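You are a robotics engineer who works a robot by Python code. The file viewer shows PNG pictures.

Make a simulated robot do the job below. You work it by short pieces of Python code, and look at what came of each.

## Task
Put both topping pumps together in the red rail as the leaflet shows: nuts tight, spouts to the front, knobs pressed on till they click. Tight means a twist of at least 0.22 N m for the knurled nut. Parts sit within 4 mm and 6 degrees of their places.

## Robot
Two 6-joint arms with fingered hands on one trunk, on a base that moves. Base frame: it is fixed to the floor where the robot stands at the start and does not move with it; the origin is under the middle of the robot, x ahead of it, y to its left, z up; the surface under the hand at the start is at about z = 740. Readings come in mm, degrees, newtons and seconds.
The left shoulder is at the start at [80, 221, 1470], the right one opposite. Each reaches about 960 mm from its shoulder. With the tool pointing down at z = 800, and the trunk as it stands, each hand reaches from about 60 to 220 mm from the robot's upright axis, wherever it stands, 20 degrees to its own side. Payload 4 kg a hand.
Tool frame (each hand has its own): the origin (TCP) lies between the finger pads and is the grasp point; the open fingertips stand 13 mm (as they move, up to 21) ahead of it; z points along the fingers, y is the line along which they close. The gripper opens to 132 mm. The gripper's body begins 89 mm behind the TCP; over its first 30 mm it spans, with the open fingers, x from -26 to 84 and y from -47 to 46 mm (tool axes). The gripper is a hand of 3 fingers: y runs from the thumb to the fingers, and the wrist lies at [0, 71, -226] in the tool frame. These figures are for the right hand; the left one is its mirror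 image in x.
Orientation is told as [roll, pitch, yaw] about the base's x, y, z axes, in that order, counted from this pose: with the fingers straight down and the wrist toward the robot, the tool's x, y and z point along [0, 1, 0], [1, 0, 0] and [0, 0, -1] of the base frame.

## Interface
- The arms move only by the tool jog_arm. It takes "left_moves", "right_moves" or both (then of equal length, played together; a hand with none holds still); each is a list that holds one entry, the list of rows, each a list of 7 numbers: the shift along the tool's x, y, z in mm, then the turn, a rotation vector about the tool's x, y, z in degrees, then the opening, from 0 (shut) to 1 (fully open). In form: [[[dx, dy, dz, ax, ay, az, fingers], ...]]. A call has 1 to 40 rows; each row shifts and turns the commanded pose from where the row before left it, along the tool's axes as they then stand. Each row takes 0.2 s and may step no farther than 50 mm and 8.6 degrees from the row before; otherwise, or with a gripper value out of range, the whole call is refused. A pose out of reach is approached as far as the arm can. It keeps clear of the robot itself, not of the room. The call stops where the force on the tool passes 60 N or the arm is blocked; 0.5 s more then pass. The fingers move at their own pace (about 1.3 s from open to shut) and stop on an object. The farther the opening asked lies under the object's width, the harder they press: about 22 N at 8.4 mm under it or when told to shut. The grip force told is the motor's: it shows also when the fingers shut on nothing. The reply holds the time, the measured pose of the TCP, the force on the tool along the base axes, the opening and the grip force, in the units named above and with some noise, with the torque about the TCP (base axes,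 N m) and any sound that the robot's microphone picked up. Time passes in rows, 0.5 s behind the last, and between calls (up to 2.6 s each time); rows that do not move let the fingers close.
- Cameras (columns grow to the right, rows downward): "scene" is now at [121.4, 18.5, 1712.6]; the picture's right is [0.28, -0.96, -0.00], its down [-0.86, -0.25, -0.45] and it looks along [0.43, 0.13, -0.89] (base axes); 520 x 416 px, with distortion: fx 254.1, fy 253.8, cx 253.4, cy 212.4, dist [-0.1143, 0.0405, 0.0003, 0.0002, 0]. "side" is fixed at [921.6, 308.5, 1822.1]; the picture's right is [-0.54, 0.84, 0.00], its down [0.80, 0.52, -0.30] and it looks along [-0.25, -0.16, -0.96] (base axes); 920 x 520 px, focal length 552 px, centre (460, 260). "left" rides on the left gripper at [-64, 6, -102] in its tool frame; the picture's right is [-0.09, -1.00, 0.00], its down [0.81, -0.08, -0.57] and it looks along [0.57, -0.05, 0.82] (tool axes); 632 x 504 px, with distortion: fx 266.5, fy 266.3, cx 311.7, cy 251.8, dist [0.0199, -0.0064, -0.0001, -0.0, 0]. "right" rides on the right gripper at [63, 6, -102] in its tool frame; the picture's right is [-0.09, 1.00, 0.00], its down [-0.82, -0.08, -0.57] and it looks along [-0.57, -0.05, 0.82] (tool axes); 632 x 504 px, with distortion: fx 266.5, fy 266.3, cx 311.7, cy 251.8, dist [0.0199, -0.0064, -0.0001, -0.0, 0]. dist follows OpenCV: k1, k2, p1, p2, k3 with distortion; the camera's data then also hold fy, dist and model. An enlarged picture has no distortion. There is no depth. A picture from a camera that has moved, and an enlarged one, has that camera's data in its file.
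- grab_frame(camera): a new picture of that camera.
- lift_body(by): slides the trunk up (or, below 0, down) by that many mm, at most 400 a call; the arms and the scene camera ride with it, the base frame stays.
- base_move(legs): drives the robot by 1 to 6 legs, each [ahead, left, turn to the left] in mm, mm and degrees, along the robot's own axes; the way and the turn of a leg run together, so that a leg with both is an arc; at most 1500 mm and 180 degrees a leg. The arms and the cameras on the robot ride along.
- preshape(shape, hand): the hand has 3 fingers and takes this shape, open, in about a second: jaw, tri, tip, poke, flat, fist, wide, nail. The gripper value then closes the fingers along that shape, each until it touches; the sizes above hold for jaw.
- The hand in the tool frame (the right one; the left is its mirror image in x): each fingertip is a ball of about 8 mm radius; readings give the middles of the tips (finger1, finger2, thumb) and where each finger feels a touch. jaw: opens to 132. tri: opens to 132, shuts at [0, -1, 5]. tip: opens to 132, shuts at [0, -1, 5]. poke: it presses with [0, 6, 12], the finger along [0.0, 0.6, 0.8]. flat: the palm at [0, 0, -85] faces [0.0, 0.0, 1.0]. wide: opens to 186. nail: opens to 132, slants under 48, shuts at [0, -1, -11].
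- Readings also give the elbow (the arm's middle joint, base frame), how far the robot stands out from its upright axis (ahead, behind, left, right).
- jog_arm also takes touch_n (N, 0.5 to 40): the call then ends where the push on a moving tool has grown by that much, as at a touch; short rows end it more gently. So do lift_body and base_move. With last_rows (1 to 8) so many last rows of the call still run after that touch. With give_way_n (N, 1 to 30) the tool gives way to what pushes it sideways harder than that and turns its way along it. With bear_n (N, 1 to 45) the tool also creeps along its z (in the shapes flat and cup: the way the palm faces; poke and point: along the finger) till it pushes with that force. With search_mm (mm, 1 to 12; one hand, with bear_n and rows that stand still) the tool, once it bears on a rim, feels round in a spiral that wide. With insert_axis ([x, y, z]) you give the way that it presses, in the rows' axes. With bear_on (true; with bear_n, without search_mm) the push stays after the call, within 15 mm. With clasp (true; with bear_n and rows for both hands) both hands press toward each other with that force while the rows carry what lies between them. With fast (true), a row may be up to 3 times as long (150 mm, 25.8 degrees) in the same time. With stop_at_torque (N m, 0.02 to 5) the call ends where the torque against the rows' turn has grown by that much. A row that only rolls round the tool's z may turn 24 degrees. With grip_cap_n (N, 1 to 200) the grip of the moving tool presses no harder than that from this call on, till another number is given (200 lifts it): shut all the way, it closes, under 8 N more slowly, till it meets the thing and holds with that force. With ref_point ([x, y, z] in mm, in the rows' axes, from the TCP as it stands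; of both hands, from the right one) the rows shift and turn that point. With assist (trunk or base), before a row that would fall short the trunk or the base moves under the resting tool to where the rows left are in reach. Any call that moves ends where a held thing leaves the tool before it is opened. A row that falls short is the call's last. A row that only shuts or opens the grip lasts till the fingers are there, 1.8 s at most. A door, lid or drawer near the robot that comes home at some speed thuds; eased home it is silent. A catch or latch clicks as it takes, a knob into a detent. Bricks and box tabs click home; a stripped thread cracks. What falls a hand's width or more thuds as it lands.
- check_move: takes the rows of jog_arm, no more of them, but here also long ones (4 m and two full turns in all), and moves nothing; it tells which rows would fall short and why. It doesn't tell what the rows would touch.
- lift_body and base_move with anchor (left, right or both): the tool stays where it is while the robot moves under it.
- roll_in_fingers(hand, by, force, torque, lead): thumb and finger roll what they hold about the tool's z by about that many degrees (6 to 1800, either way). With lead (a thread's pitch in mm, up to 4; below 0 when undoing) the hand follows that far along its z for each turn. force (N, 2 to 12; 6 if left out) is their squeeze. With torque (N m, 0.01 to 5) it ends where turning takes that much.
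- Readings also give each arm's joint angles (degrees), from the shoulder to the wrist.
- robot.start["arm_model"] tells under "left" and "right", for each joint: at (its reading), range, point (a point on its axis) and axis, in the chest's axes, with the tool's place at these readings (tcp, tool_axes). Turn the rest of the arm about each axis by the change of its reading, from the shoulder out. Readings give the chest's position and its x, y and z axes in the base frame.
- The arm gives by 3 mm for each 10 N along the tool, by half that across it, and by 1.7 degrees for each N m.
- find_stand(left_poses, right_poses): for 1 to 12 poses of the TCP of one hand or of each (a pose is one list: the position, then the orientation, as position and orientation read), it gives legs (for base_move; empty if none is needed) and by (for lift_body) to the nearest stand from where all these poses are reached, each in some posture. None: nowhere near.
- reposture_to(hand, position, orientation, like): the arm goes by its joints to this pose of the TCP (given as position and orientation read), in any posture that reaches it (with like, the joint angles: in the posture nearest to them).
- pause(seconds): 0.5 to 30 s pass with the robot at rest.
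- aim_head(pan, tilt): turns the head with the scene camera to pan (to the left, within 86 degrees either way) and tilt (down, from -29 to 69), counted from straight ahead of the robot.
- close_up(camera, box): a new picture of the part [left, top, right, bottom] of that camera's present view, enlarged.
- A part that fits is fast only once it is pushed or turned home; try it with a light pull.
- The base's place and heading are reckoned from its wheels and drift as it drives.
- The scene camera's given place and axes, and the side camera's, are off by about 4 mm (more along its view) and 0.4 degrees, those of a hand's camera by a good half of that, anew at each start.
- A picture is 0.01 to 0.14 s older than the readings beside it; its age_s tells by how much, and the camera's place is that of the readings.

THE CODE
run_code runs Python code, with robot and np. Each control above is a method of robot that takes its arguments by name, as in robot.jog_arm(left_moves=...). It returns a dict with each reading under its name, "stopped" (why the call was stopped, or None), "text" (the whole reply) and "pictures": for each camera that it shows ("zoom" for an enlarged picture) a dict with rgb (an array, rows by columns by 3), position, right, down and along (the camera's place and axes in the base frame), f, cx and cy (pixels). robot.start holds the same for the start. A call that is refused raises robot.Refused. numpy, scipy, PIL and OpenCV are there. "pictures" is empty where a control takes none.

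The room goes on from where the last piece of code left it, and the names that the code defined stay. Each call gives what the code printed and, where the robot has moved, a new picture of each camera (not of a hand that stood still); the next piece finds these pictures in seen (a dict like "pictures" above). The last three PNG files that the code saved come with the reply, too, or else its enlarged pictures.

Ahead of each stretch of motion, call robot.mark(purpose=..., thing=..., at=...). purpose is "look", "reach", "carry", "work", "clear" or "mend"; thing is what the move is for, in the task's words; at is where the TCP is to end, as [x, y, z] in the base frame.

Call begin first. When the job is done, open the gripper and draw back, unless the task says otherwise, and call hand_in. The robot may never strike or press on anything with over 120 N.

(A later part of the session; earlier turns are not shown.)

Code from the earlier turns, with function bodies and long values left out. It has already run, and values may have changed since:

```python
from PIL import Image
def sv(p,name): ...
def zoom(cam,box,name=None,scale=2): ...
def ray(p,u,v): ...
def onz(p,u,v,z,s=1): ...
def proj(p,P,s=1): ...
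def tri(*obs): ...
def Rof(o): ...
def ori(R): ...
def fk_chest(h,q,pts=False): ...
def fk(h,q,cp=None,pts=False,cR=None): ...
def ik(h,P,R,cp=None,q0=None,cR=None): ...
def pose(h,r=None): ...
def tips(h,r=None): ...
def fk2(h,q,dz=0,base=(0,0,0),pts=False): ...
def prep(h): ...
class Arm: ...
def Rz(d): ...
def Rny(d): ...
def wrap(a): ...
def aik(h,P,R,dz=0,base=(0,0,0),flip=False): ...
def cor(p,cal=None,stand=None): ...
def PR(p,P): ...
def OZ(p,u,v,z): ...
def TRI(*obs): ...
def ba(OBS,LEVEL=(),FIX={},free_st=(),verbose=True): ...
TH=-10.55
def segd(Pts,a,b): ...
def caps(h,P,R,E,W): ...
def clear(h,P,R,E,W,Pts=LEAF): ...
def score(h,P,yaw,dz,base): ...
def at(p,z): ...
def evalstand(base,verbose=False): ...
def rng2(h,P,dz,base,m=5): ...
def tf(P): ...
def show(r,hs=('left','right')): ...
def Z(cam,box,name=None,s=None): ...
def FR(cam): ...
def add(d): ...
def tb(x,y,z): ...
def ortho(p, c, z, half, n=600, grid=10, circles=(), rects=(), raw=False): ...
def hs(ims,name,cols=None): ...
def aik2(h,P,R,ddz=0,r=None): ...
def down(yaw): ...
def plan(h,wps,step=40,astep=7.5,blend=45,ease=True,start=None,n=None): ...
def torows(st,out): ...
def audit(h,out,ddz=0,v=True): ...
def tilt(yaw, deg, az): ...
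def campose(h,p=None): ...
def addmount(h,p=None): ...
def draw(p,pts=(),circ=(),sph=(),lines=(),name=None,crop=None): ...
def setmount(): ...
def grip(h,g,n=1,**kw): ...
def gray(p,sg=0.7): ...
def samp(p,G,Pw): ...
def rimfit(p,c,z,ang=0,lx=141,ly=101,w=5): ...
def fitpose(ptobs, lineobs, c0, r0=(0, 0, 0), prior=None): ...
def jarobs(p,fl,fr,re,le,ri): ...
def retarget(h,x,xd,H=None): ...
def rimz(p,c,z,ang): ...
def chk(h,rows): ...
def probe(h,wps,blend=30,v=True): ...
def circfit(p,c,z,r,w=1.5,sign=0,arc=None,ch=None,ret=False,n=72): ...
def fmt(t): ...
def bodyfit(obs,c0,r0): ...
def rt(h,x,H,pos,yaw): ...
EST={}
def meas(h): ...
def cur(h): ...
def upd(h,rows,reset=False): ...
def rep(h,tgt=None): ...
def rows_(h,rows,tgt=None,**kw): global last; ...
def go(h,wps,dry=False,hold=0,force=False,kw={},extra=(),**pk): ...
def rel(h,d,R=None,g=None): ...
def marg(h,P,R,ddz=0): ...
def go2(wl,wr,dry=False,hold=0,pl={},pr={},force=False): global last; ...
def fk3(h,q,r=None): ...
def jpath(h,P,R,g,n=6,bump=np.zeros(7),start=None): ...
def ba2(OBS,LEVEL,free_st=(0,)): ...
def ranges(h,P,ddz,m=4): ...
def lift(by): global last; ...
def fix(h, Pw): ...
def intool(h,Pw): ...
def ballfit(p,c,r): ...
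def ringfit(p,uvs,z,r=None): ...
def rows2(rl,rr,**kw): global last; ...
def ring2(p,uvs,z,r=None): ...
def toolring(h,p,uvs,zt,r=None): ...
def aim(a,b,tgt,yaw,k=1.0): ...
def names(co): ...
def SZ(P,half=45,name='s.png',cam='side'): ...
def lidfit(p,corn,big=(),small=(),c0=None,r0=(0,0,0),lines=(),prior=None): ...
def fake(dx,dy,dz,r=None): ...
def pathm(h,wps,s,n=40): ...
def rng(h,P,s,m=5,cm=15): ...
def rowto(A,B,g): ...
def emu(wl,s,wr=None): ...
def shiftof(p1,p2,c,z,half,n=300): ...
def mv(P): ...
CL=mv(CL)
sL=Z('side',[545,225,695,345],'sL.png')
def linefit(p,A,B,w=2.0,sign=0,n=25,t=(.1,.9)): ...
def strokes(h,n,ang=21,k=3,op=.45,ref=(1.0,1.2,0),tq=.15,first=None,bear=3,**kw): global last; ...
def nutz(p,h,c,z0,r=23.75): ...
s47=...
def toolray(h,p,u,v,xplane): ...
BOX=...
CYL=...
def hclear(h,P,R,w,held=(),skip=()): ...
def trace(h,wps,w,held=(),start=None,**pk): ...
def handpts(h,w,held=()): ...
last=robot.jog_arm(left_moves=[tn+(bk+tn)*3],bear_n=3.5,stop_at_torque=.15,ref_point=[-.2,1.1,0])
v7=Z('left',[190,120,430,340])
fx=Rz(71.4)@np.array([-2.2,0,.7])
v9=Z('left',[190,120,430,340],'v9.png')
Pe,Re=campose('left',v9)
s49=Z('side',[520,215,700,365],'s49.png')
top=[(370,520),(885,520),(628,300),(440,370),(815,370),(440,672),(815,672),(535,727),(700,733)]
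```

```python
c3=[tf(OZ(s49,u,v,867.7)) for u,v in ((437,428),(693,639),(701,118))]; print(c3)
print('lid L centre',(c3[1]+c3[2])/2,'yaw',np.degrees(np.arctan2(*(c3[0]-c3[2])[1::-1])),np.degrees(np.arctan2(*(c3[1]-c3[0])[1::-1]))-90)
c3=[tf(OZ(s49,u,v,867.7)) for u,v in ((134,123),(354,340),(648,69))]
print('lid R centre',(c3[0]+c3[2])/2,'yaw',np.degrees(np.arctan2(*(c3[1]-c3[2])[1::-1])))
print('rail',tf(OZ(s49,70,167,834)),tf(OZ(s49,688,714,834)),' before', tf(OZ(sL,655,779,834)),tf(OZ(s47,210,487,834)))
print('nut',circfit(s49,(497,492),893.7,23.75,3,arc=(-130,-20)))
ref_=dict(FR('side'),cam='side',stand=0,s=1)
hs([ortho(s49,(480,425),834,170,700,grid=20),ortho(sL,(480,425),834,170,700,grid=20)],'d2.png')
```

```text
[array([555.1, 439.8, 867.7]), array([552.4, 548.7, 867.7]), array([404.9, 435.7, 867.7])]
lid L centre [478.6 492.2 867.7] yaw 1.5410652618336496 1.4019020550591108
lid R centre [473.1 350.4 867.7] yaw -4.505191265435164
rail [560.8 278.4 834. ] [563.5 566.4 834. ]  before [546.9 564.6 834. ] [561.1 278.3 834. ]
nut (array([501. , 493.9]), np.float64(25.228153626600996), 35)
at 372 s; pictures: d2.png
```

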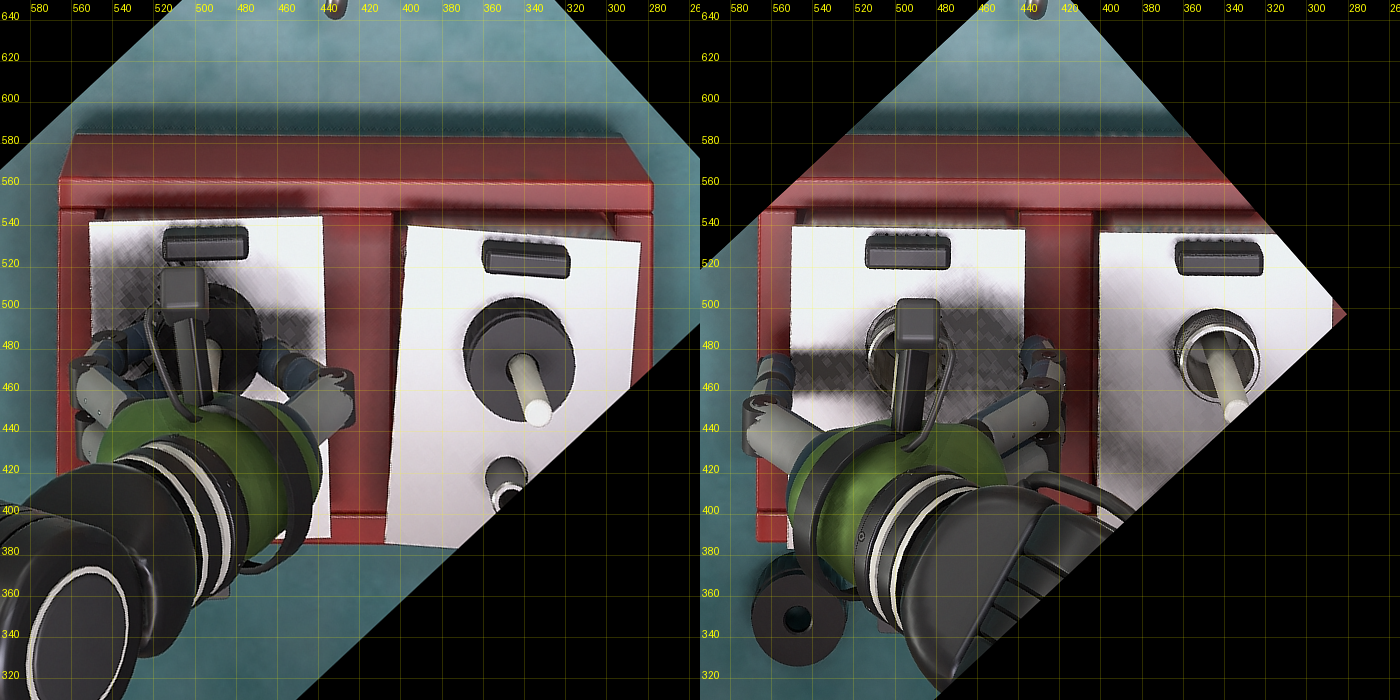

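```python
robot.mark(purpose='mend',thing='second knurled nut',at=[float(v) for v in at(CL,887)])
Pe,Re=cur('left')
r=rows_('left',[[0,0,0,0,0,0,.47]])
Rn=down(TH+105); Pn=at(tb(495.5,492.3,0),887.2)-Rn@np.array([0,1.1,0])
r=go('left',[(Pn,Rn,.47)],step=4,astep=6,ease=False)
v10=Z('left',[190,120,430,340],'v10.png'); s50=Z('side',[520,215,700,365],'s50.png')
```

```text
t 372.9 stopped None
  left [575.1, 392.9, 887.2] [-0.1, -0.7, 86.5] F [-0.5, 0.5, 0.0] T [0.04, 0.01, 0.01] w 62.2 gf 0.0
  > left joints allow a turn about the tool's z of: [60.0, -60.0]
  est [492.1 490.7 887.1] [-0.  -0.8 85.2]  cam-est [ 1.3  1.1 -0.8] tips [[-12.6, 39.5, 5.7], [12.0, 39.1, 4.9], [-0.1, -39.8, 4.3]]
left 2 rows; joint margin 38.0 at 0; leaflet clearance 221 at 0; max dq 3; q end [  0. -27.   0. 108.  40. -74.  96.]
t 373.8 stopped None
  left [580.0, 393.4, 886.8] [0.0, 0.2, 95.6] F [0.1, 0.4, -0.5] T [-0.02, 0.03, -0.02] w 62.1 gf 0.1
  > left joints allow a turn about the tool's z of: [70.0, -50.0]
  est [496.3 491.6 887.3] [-0.   0.1 94.8] err [0.5 0.3 0.1] cam-est [0.6 0.2 1. ] tips [[-12.6, 39.5, 5.7], [12.0, 39.1, 4.9], [-0.1, -39.8, 4.3]]
at 374 s; pictures: scene, left, side, v10.png, s50.png
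```

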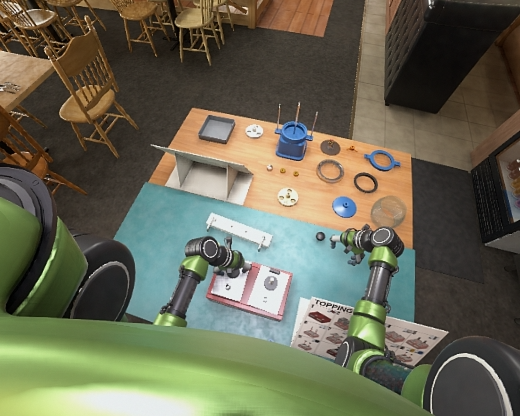

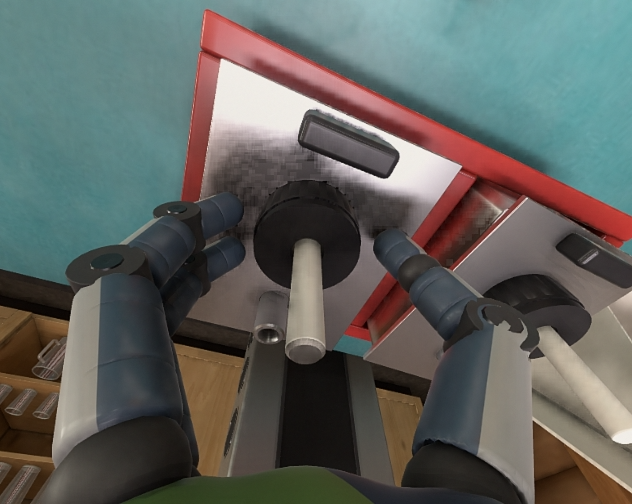

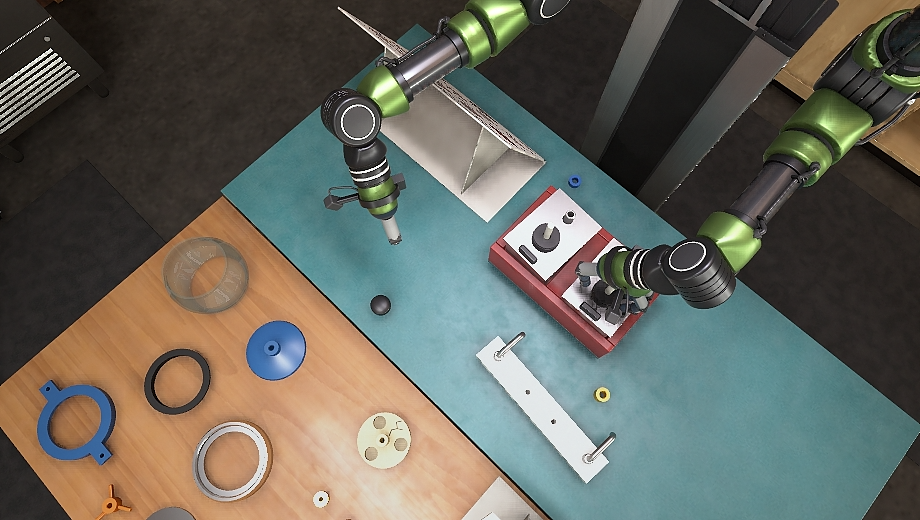

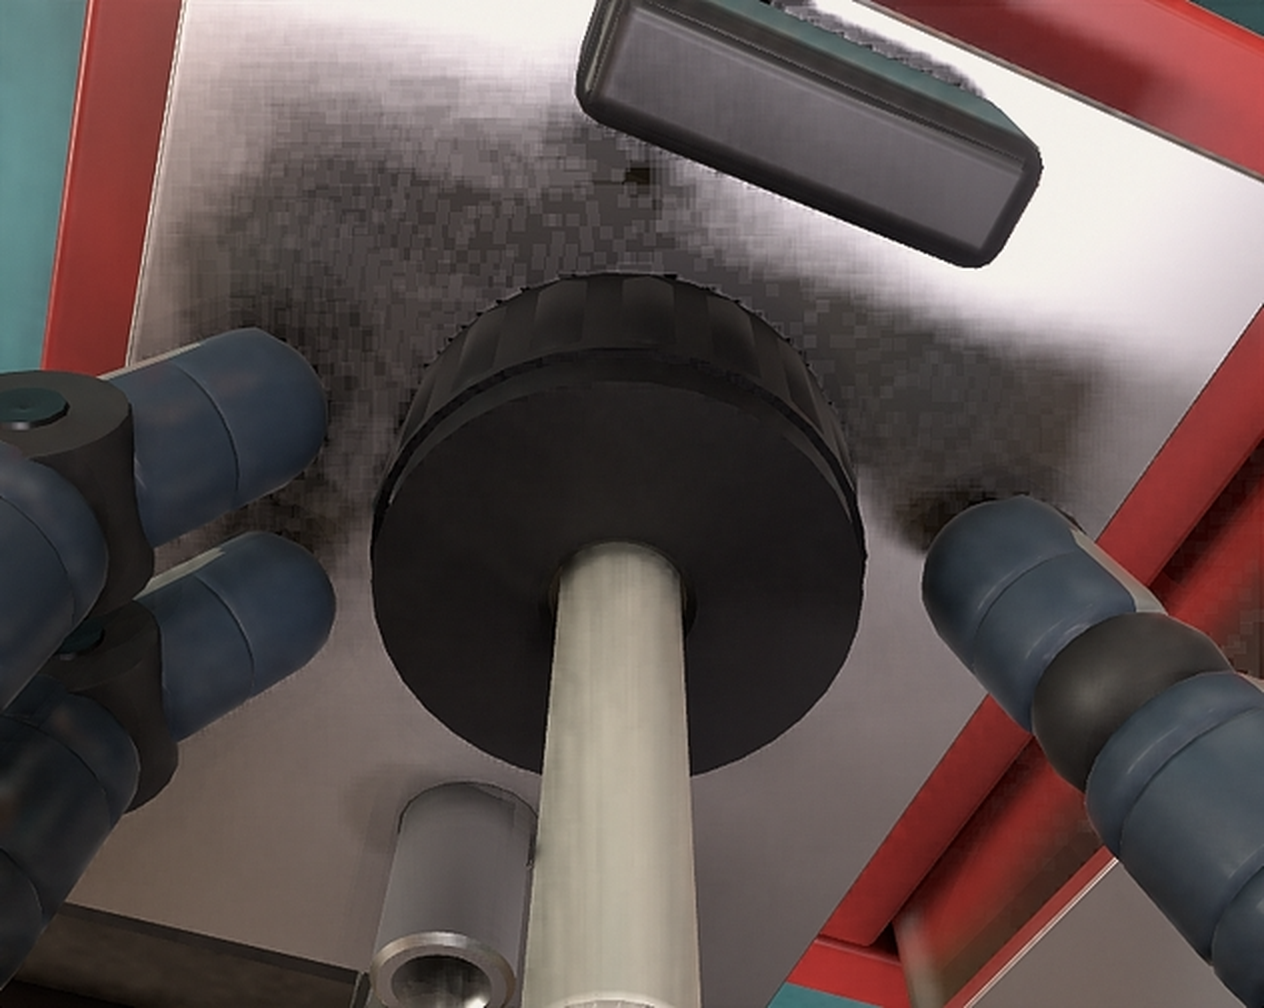

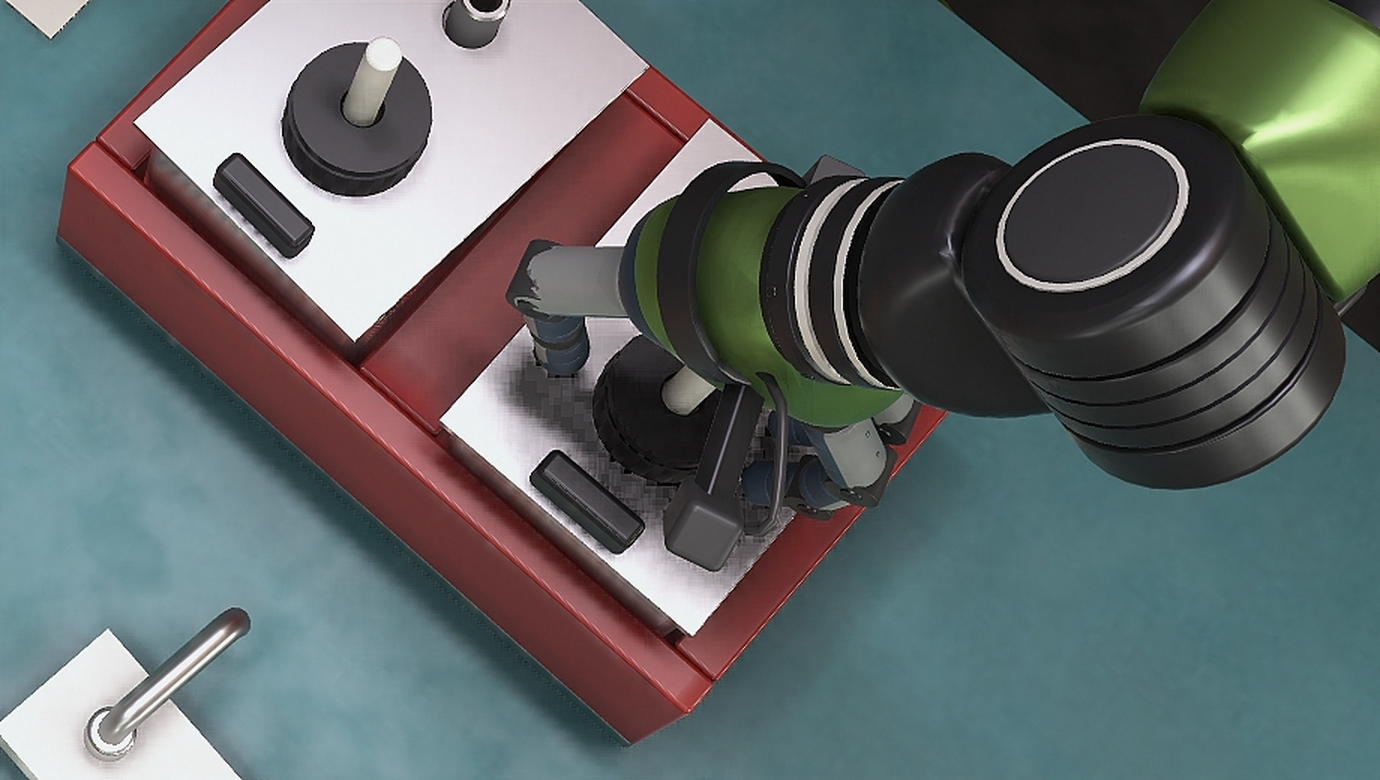

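```python
c3=[tf(OZ(s50,u,v,867.7)) for u,v in ((439,420),(692,635),(709,119))]
print('lid L centre',(c3[1]+c3[2])/2,'yaw',np.degrees(np.arctan2(*(c3[0]-c3[2])[1::-1])))
Pe,Re=campose('left',v10); print(nutz(v10,'left',tf(Pe+Re@[0,1.2,0]),894.5))
robot.mark(purpose='work',thing='second knurled nut',at=[float(v) for v in at(CL,887)])
r=rows_('left',[[0,0,0,0,0,0,0]]*2,grip_cap_n=16)
y0_=last['left_orientation'][2]
last=robot.jog_arm(left_moves=[[[0,0,0,0,0,2.0,0]]*16],ref_point=[0,1.2,0],stop_at_torque=.28); EST['left']=meas('left'); rep('left',None)
print('turned',y0_-last['left_orientation'][2])
s51=Z('side',[520,215,700,365],'s51.png')
```

```text
lid L centre [477.4 492.8 867.7] yaw 0.16791313885144185
(array([496.4, 492.9, 894.5]), 60, array([ 0.2,  1.2, -6.2]))
t 375.4 stopped None
  left [579.8, 393.8, 887.0] [-0.1, 0.1, 95.6] F [-0.5, -0.9, 0.1] T [0.1, 0.0, -0.01] w 42.7 gf 15.9
  > left_touch: [[-9.0, 25.2, 5.2], [8.7, 23.7, 4.7], [-0.8, -22.6, 2.7]]
  > left joints allow a turn about the tool's z of: [70.0, -50.0]
  est [496.5 492.1 887.1] [-0.   0.1 95. ]  cam-est [-0.3  1.3 -0.6] tips [[-12.3, 27.4, 5.4], [12.3, 29.0, 5.0], [-0.2, -29.2, 2.8]]
t 376.9 stopped stopped in row 4 (left hand): the torque grew by the amount asked; the commanded pose is now the measured one
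  left [578.1, 393.2, 886.7] [-0.1, -0.1, 89.9] F [-0.7, 1.5, 1.0] T [0.09, 0.01, 0.22] w 42.5 gf 16.1
  > left_touch: [[-8.8, 23.7, 4.8], [9.2, 23.8, 4.1], [0.2, -23.1, 3.1]]
  > left joints allow a turn about the tool's z of: [60.0, -60.0]
  > stopped in row 4 (left hand): the torque grew by the amount asked; the commanded pose is now the measured one
  est [495.9 492.9 887.1] [-0.1 -0.1 89.8]  cam-est [-0.4  0.6  0.4] tips [[-11.4, 28.5, 4.6], [12.3, 29.0, 5.0], [-0.2, -29.2, 2.8]]
turned 5.699999999999989
at 378 s; pictures: scene, left, side, s51.png
```

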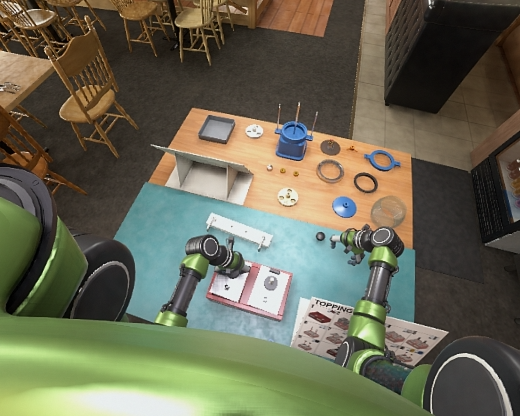

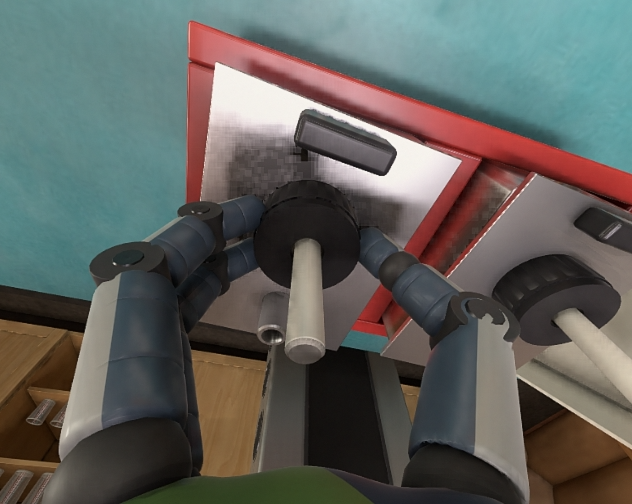

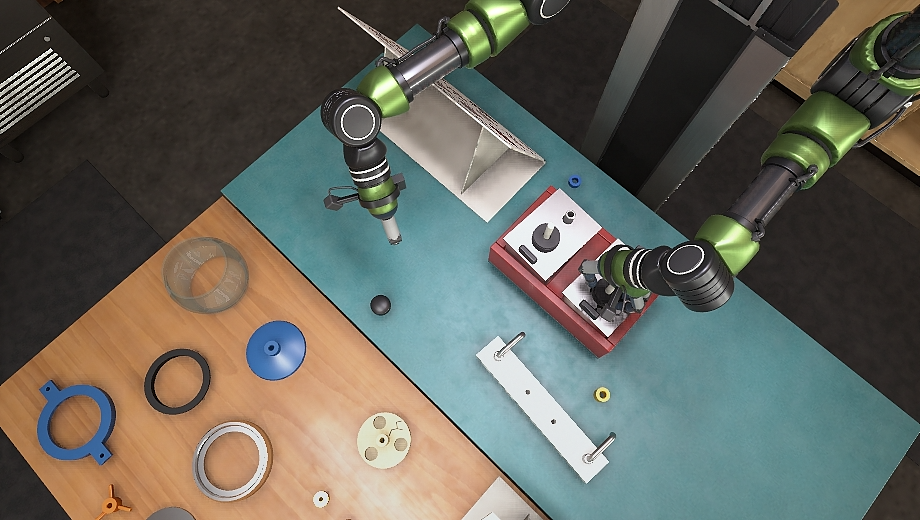

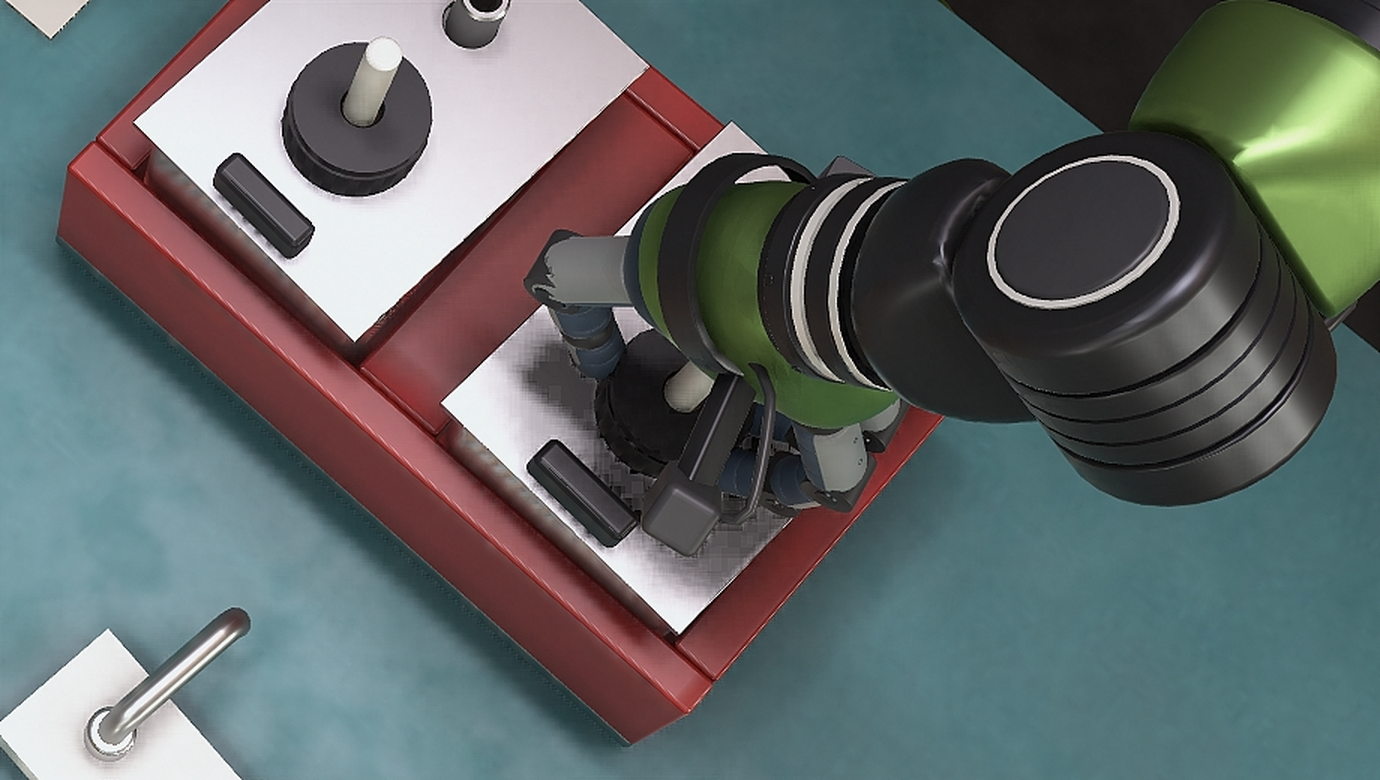

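```python
y0_=last['left_orientation'][2]
last=robot.jog_arm(left_moves=[[[0,0,0,0,0,1.1,0]]+[[0,0,0,0,0,0,0]]*2],ref_point=[0,1.2,0]); EST['left']=meas('left'); rep('left',None)
print('turned',y0_-last['left_orientation'][2])
s52=Z('side',[520,215,700,365],'s52.png')
```

```text
t 380.4 stopped None
  left [578.1, 393.3, 886.5] [0.0, 0.0, 89.2] F [-2.3, 1.2, 1.1] T [0.02, 0.02, 0.28] w 42.7 gf 15.7
  > left_touch: [[-8.9, 23.8, 4.7], [8.6, 23.9, 5.5], [0.6, -22.4, 2.7]]
  > left joints allow a turn about the tool's z of: [60.0, -60.0]
  est [495.6 492.6 887. ] [-0.   0.  89.2]  cam-est [-0.7  0.1  0.5] tips [[-12.0, 28.3, 5.0], [12.3, 29.0, 5.0], [-0.2, -29.2, 2.8]]
turned 0.7000000000000028
at 380 s; pictures: scene, side, s52.png
```

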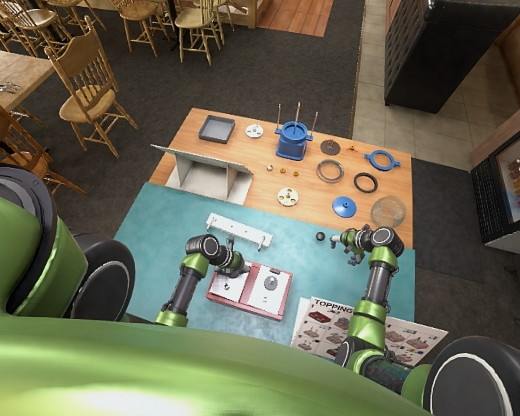

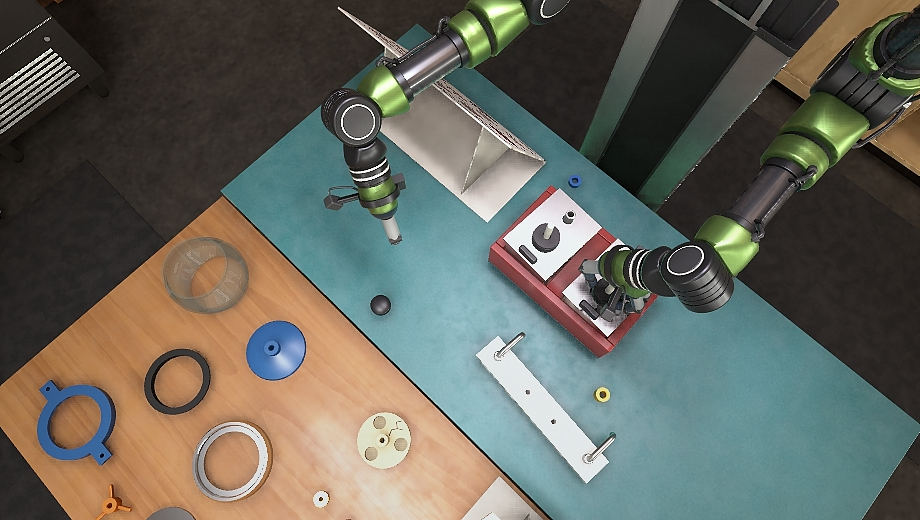

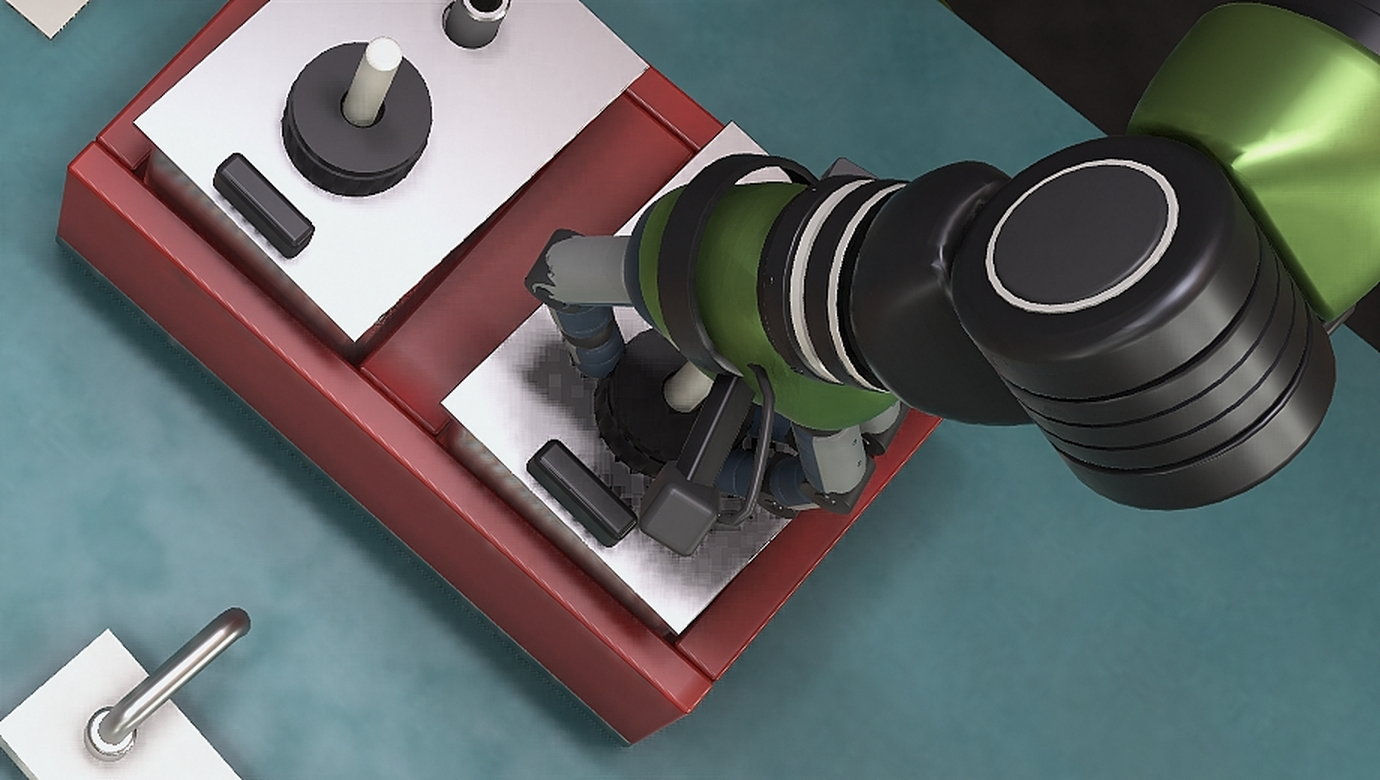

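```python
import inspect
s53=Z('side',[500,180,760,400],'s53.png',s=3)
I=ortho(s53,(480,420),867.7,130,n=900); I.save('o53.png')
print(BOX,CYL)
```

```text
[((386, 278, 740), (562, 567, 835)), ((397, 290, 835), (551, 410, 869)), ((397, 437, 835), (549, 549, 869)), ((532, 325, 869), (546, 367, 886)), ((533, 472, 869), (546, 513, 886))] [(492.8, 348.5, 25, 894), (492.8, 348.5, 6, 943), (432, 353, 9, 895), (493.7, 492.6, 18, 886), (493.7, 492.6, 6, 943), (433.7, 493.4, 9, 895), (612, 615, 13, 762), (303, 294, 13, 762), (695, 428, 10, 805), (721, 661, 10, 805), (665, 431, 8, 805), (691, 664, 8, 805)]
at 380 s; pictures: o53.png
```

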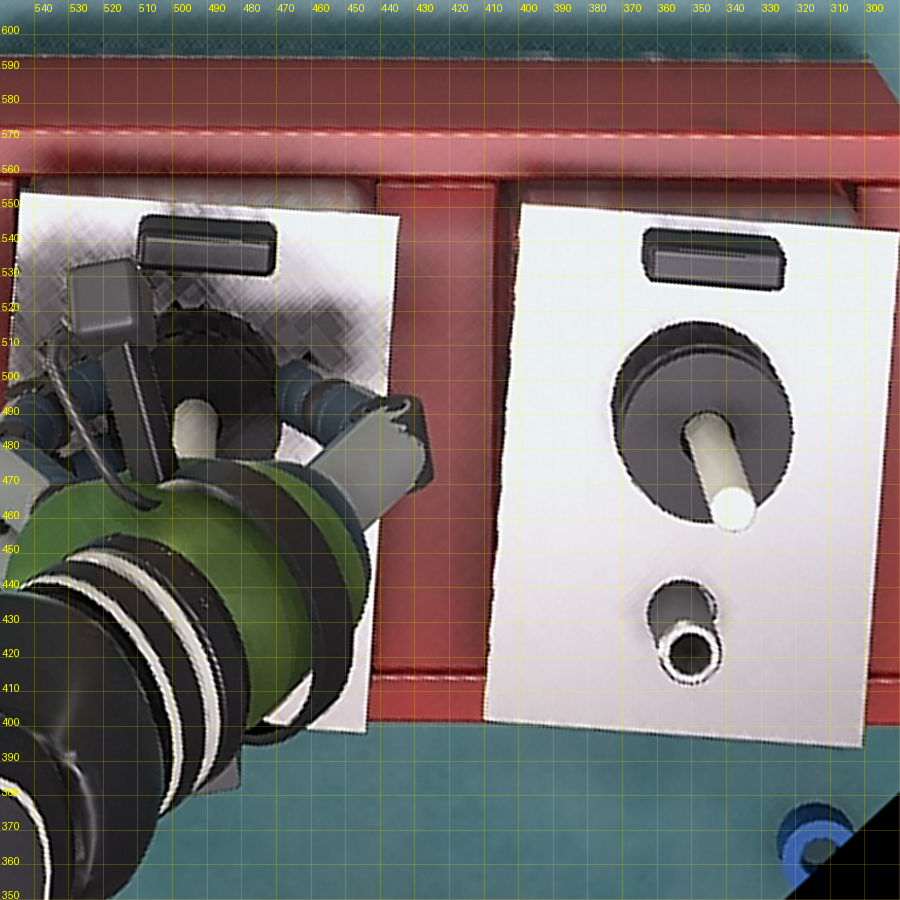

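```python
P,R=cur('left')
d=R.T@tb(-1.8,0.8,0)
n=6
rows=[[*(d/n),0,0,-4.2/n,0]]*n+[[0,0,0,0,0,0,0]]*2
robot.mark(purpose='work',thing='left pump, square in the rail',at=[float(v) for v in P+tb(-1.8,0.8,0)])
rows_('left',rows,ref_point=[0,1.2,0],stop_at_torque=0.46)
s54=Z('side',[500,180,760,400],'s54.png',s=3)
I=ortho(s54,(480,420),867.7,130,n=900); I.save('o54.png')
```

```text
t 382.1 stopped None
  left [576.5, 394.9, 887.0] [-0.1, 0.1, 92.6] F [2.5, 0.4, 0.9] T [0.02, -0.01, -0.03] w 42.7 gf 16.3
  > left_touch: [[-8.9, 23.9, 5.1], [9.1, 24.0, 4.5], [-0.6, -22.6, 3.3]]
  > left joints allow a turn about the tool's z of: [70.0, -50.0]
  est [493.9 493.5 887.1] [-0.   0.  93.1]  cam-est [-0.2  1.   0.6] tips [[-12.0, 28.3, 5.0], [12.3, 29.0, 5.0], [-0.2, -29.2, 2.8]]
at 382 s; pictures: scene, left, side, o54.png
```

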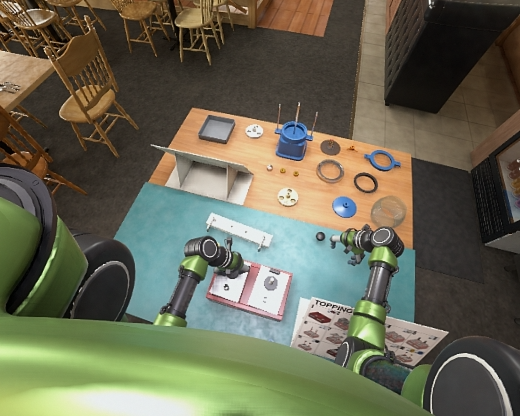

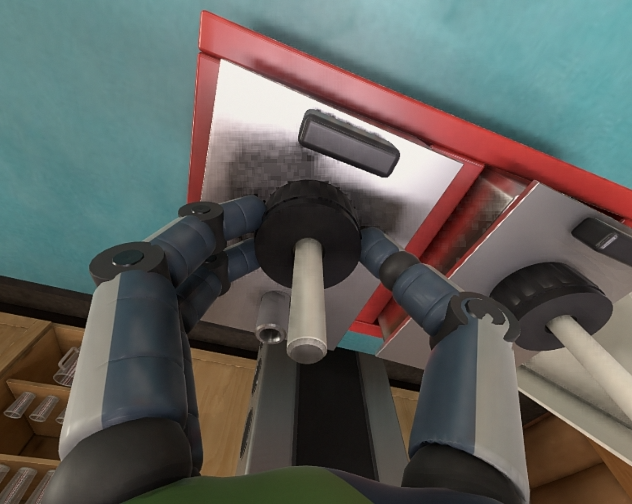

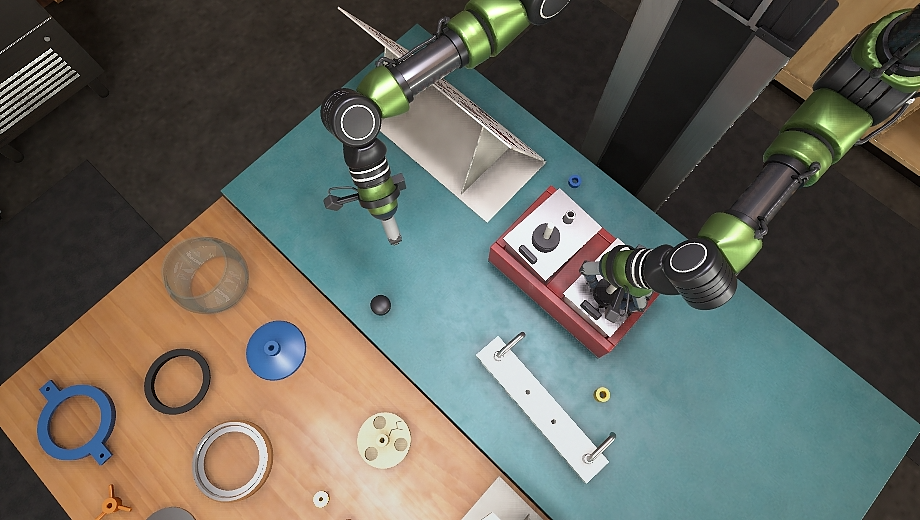

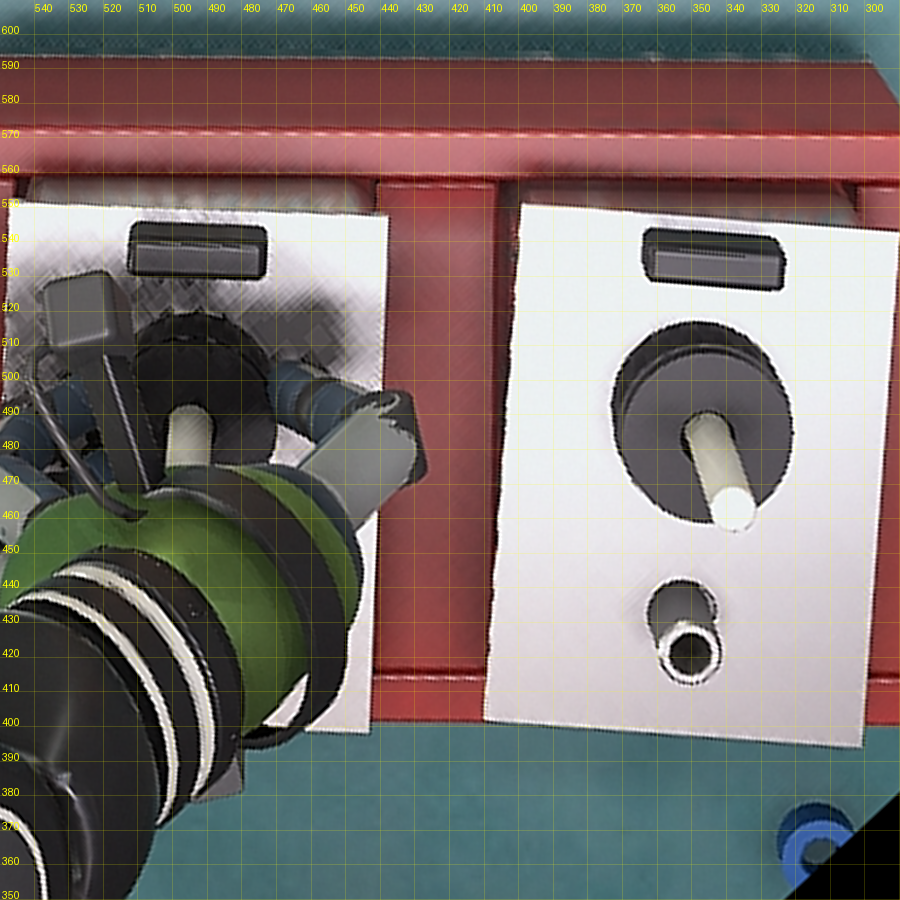

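```python
a1=SZ(tb(675,430,790),30,'sp1.png'); a2=SZ(tb(700,663,790),30,'sp2.png')
b1=SZ(tb(690,545,790),45,'sp3.png',cam='scene')
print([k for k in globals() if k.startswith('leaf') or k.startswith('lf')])
import glob,os
print(sorted(glob.glob('*.png'),key=os.path.getmtime)[:60])
```

```text
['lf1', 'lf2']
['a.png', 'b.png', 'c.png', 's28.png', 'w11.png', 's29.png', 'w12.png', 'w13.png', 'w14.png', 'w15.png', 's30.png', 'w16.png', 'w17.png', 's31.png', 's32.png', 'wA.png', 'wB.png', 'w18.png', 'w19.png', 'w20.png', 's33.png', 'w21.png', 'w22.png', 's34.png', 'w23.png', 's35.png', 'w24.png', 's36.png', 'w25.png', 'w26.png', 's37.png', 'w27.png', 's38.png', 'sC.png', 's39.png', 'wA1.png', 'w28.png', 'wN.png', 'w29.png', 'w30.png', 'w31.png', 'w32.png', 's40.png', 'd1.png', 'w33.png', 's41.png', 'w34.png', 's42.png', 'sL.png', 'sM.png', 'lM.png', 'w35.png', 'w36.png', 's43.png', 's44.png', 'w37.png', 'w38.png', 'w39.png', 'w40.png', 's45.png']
at 382 s; pictures: sp1.png, sp2.png, sp3.png
```

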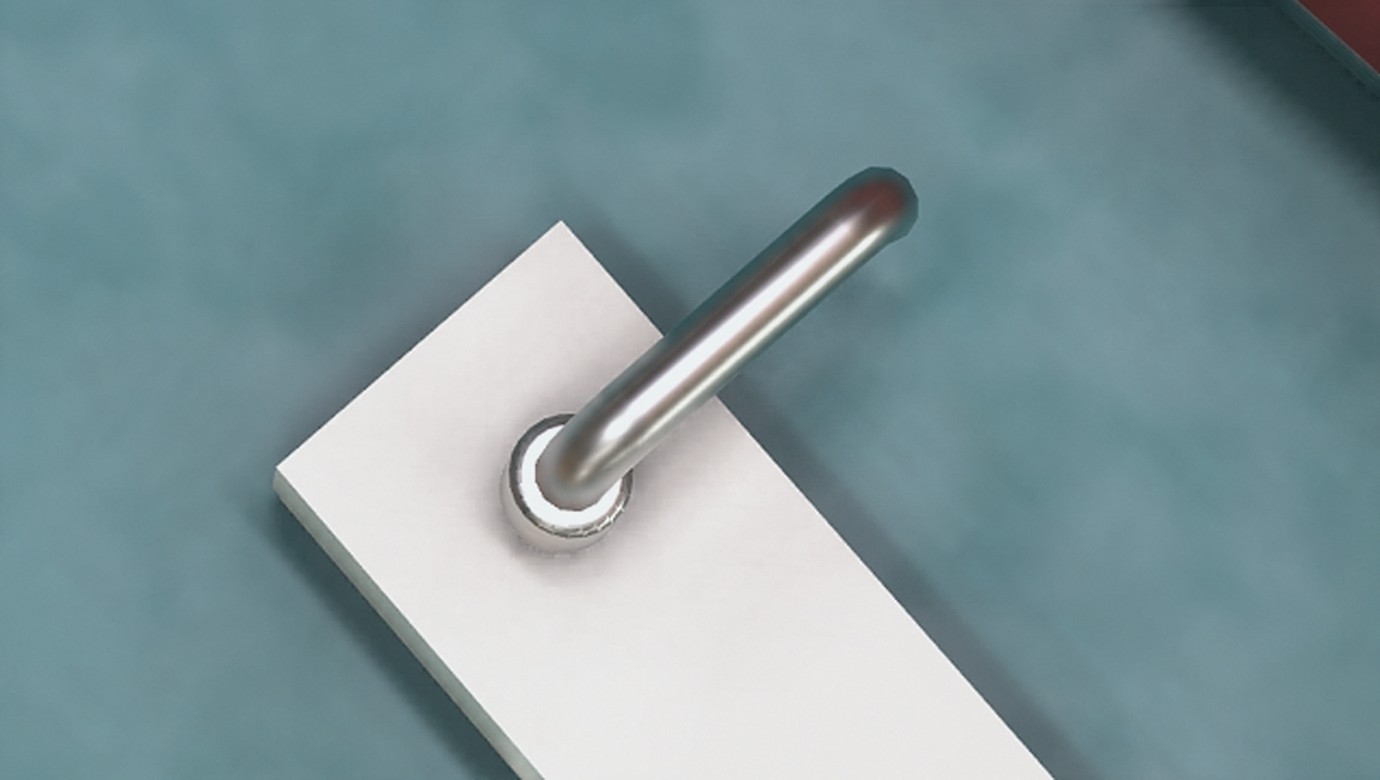

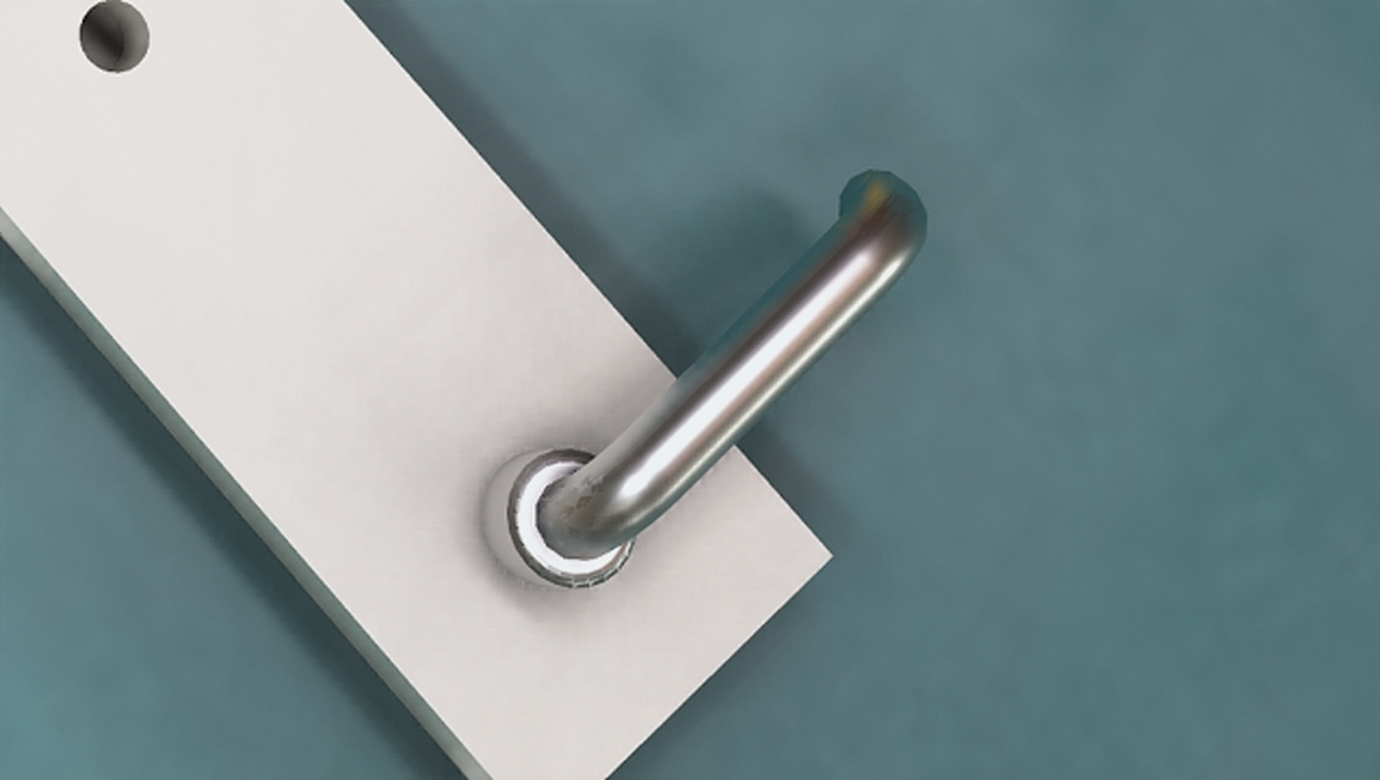

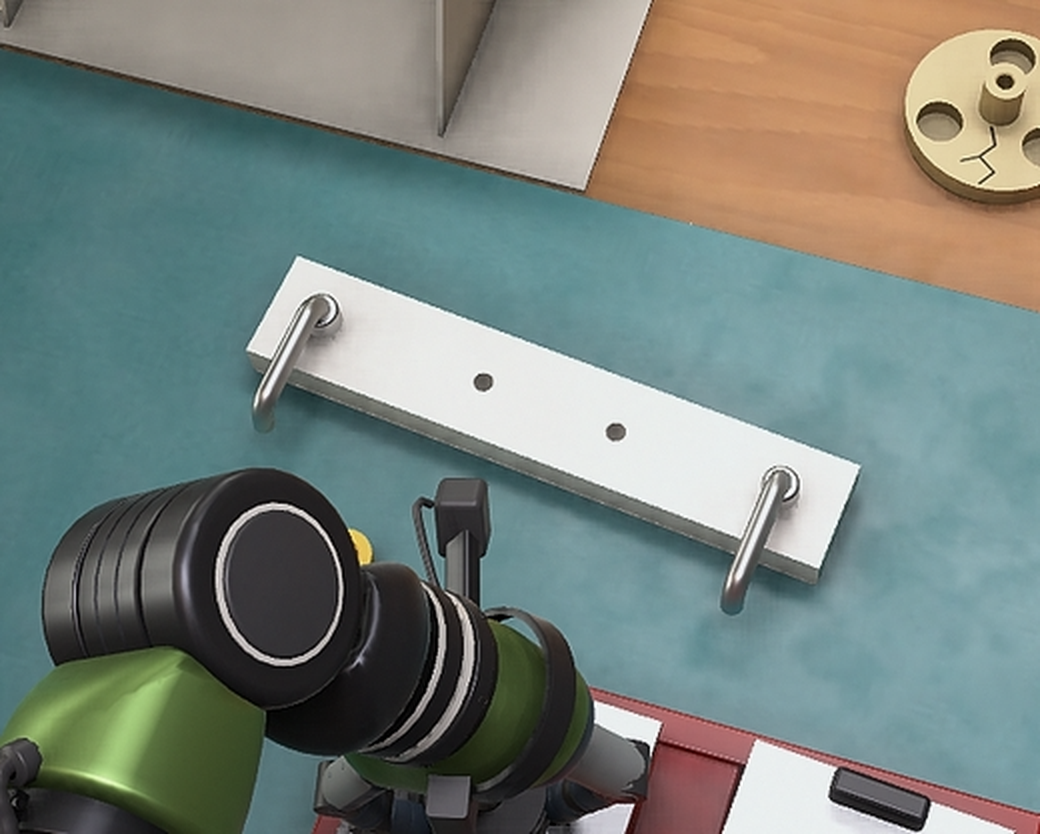

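```python
b2=Z('scene',[295,295,450,365],'lf.png')
ims=[]
for k in ['z3','h1','h2','h3','h4','h5','t1','t2','t3','sc','sd','z5']:
    v=globals()[k]; print(k,v['rgb'].shape,v.get('cam'))
    ims.append(Image.fromarray(np.asarray(v['rgb']).astype(np.uint8)).resize((320,250)))
W=Image.new('RGB',(1280,750))
for i,m in enumerate(ims): W.paste(m,((i%4)*320,(i//4)*250))
W.save('old.png')
```

```text
z3 (417, 520, 3) scene
h1 (504, 632, 3) right
h2 (504, 632, 3) right
h3 (504, 632, 3) left
h4 (504, 632, 3) right
h5 (504, 632, 3) left
t1 (417, 520, 3) scene
t2 (417, 520, 3) scene
t3 (417, 520, 3) scene
sc (416, 520, 3) scene
sd (520, 920, 3) side
z5 (417, 520, 3) scene
at 382 s; pictures: lf.png, old.png
```

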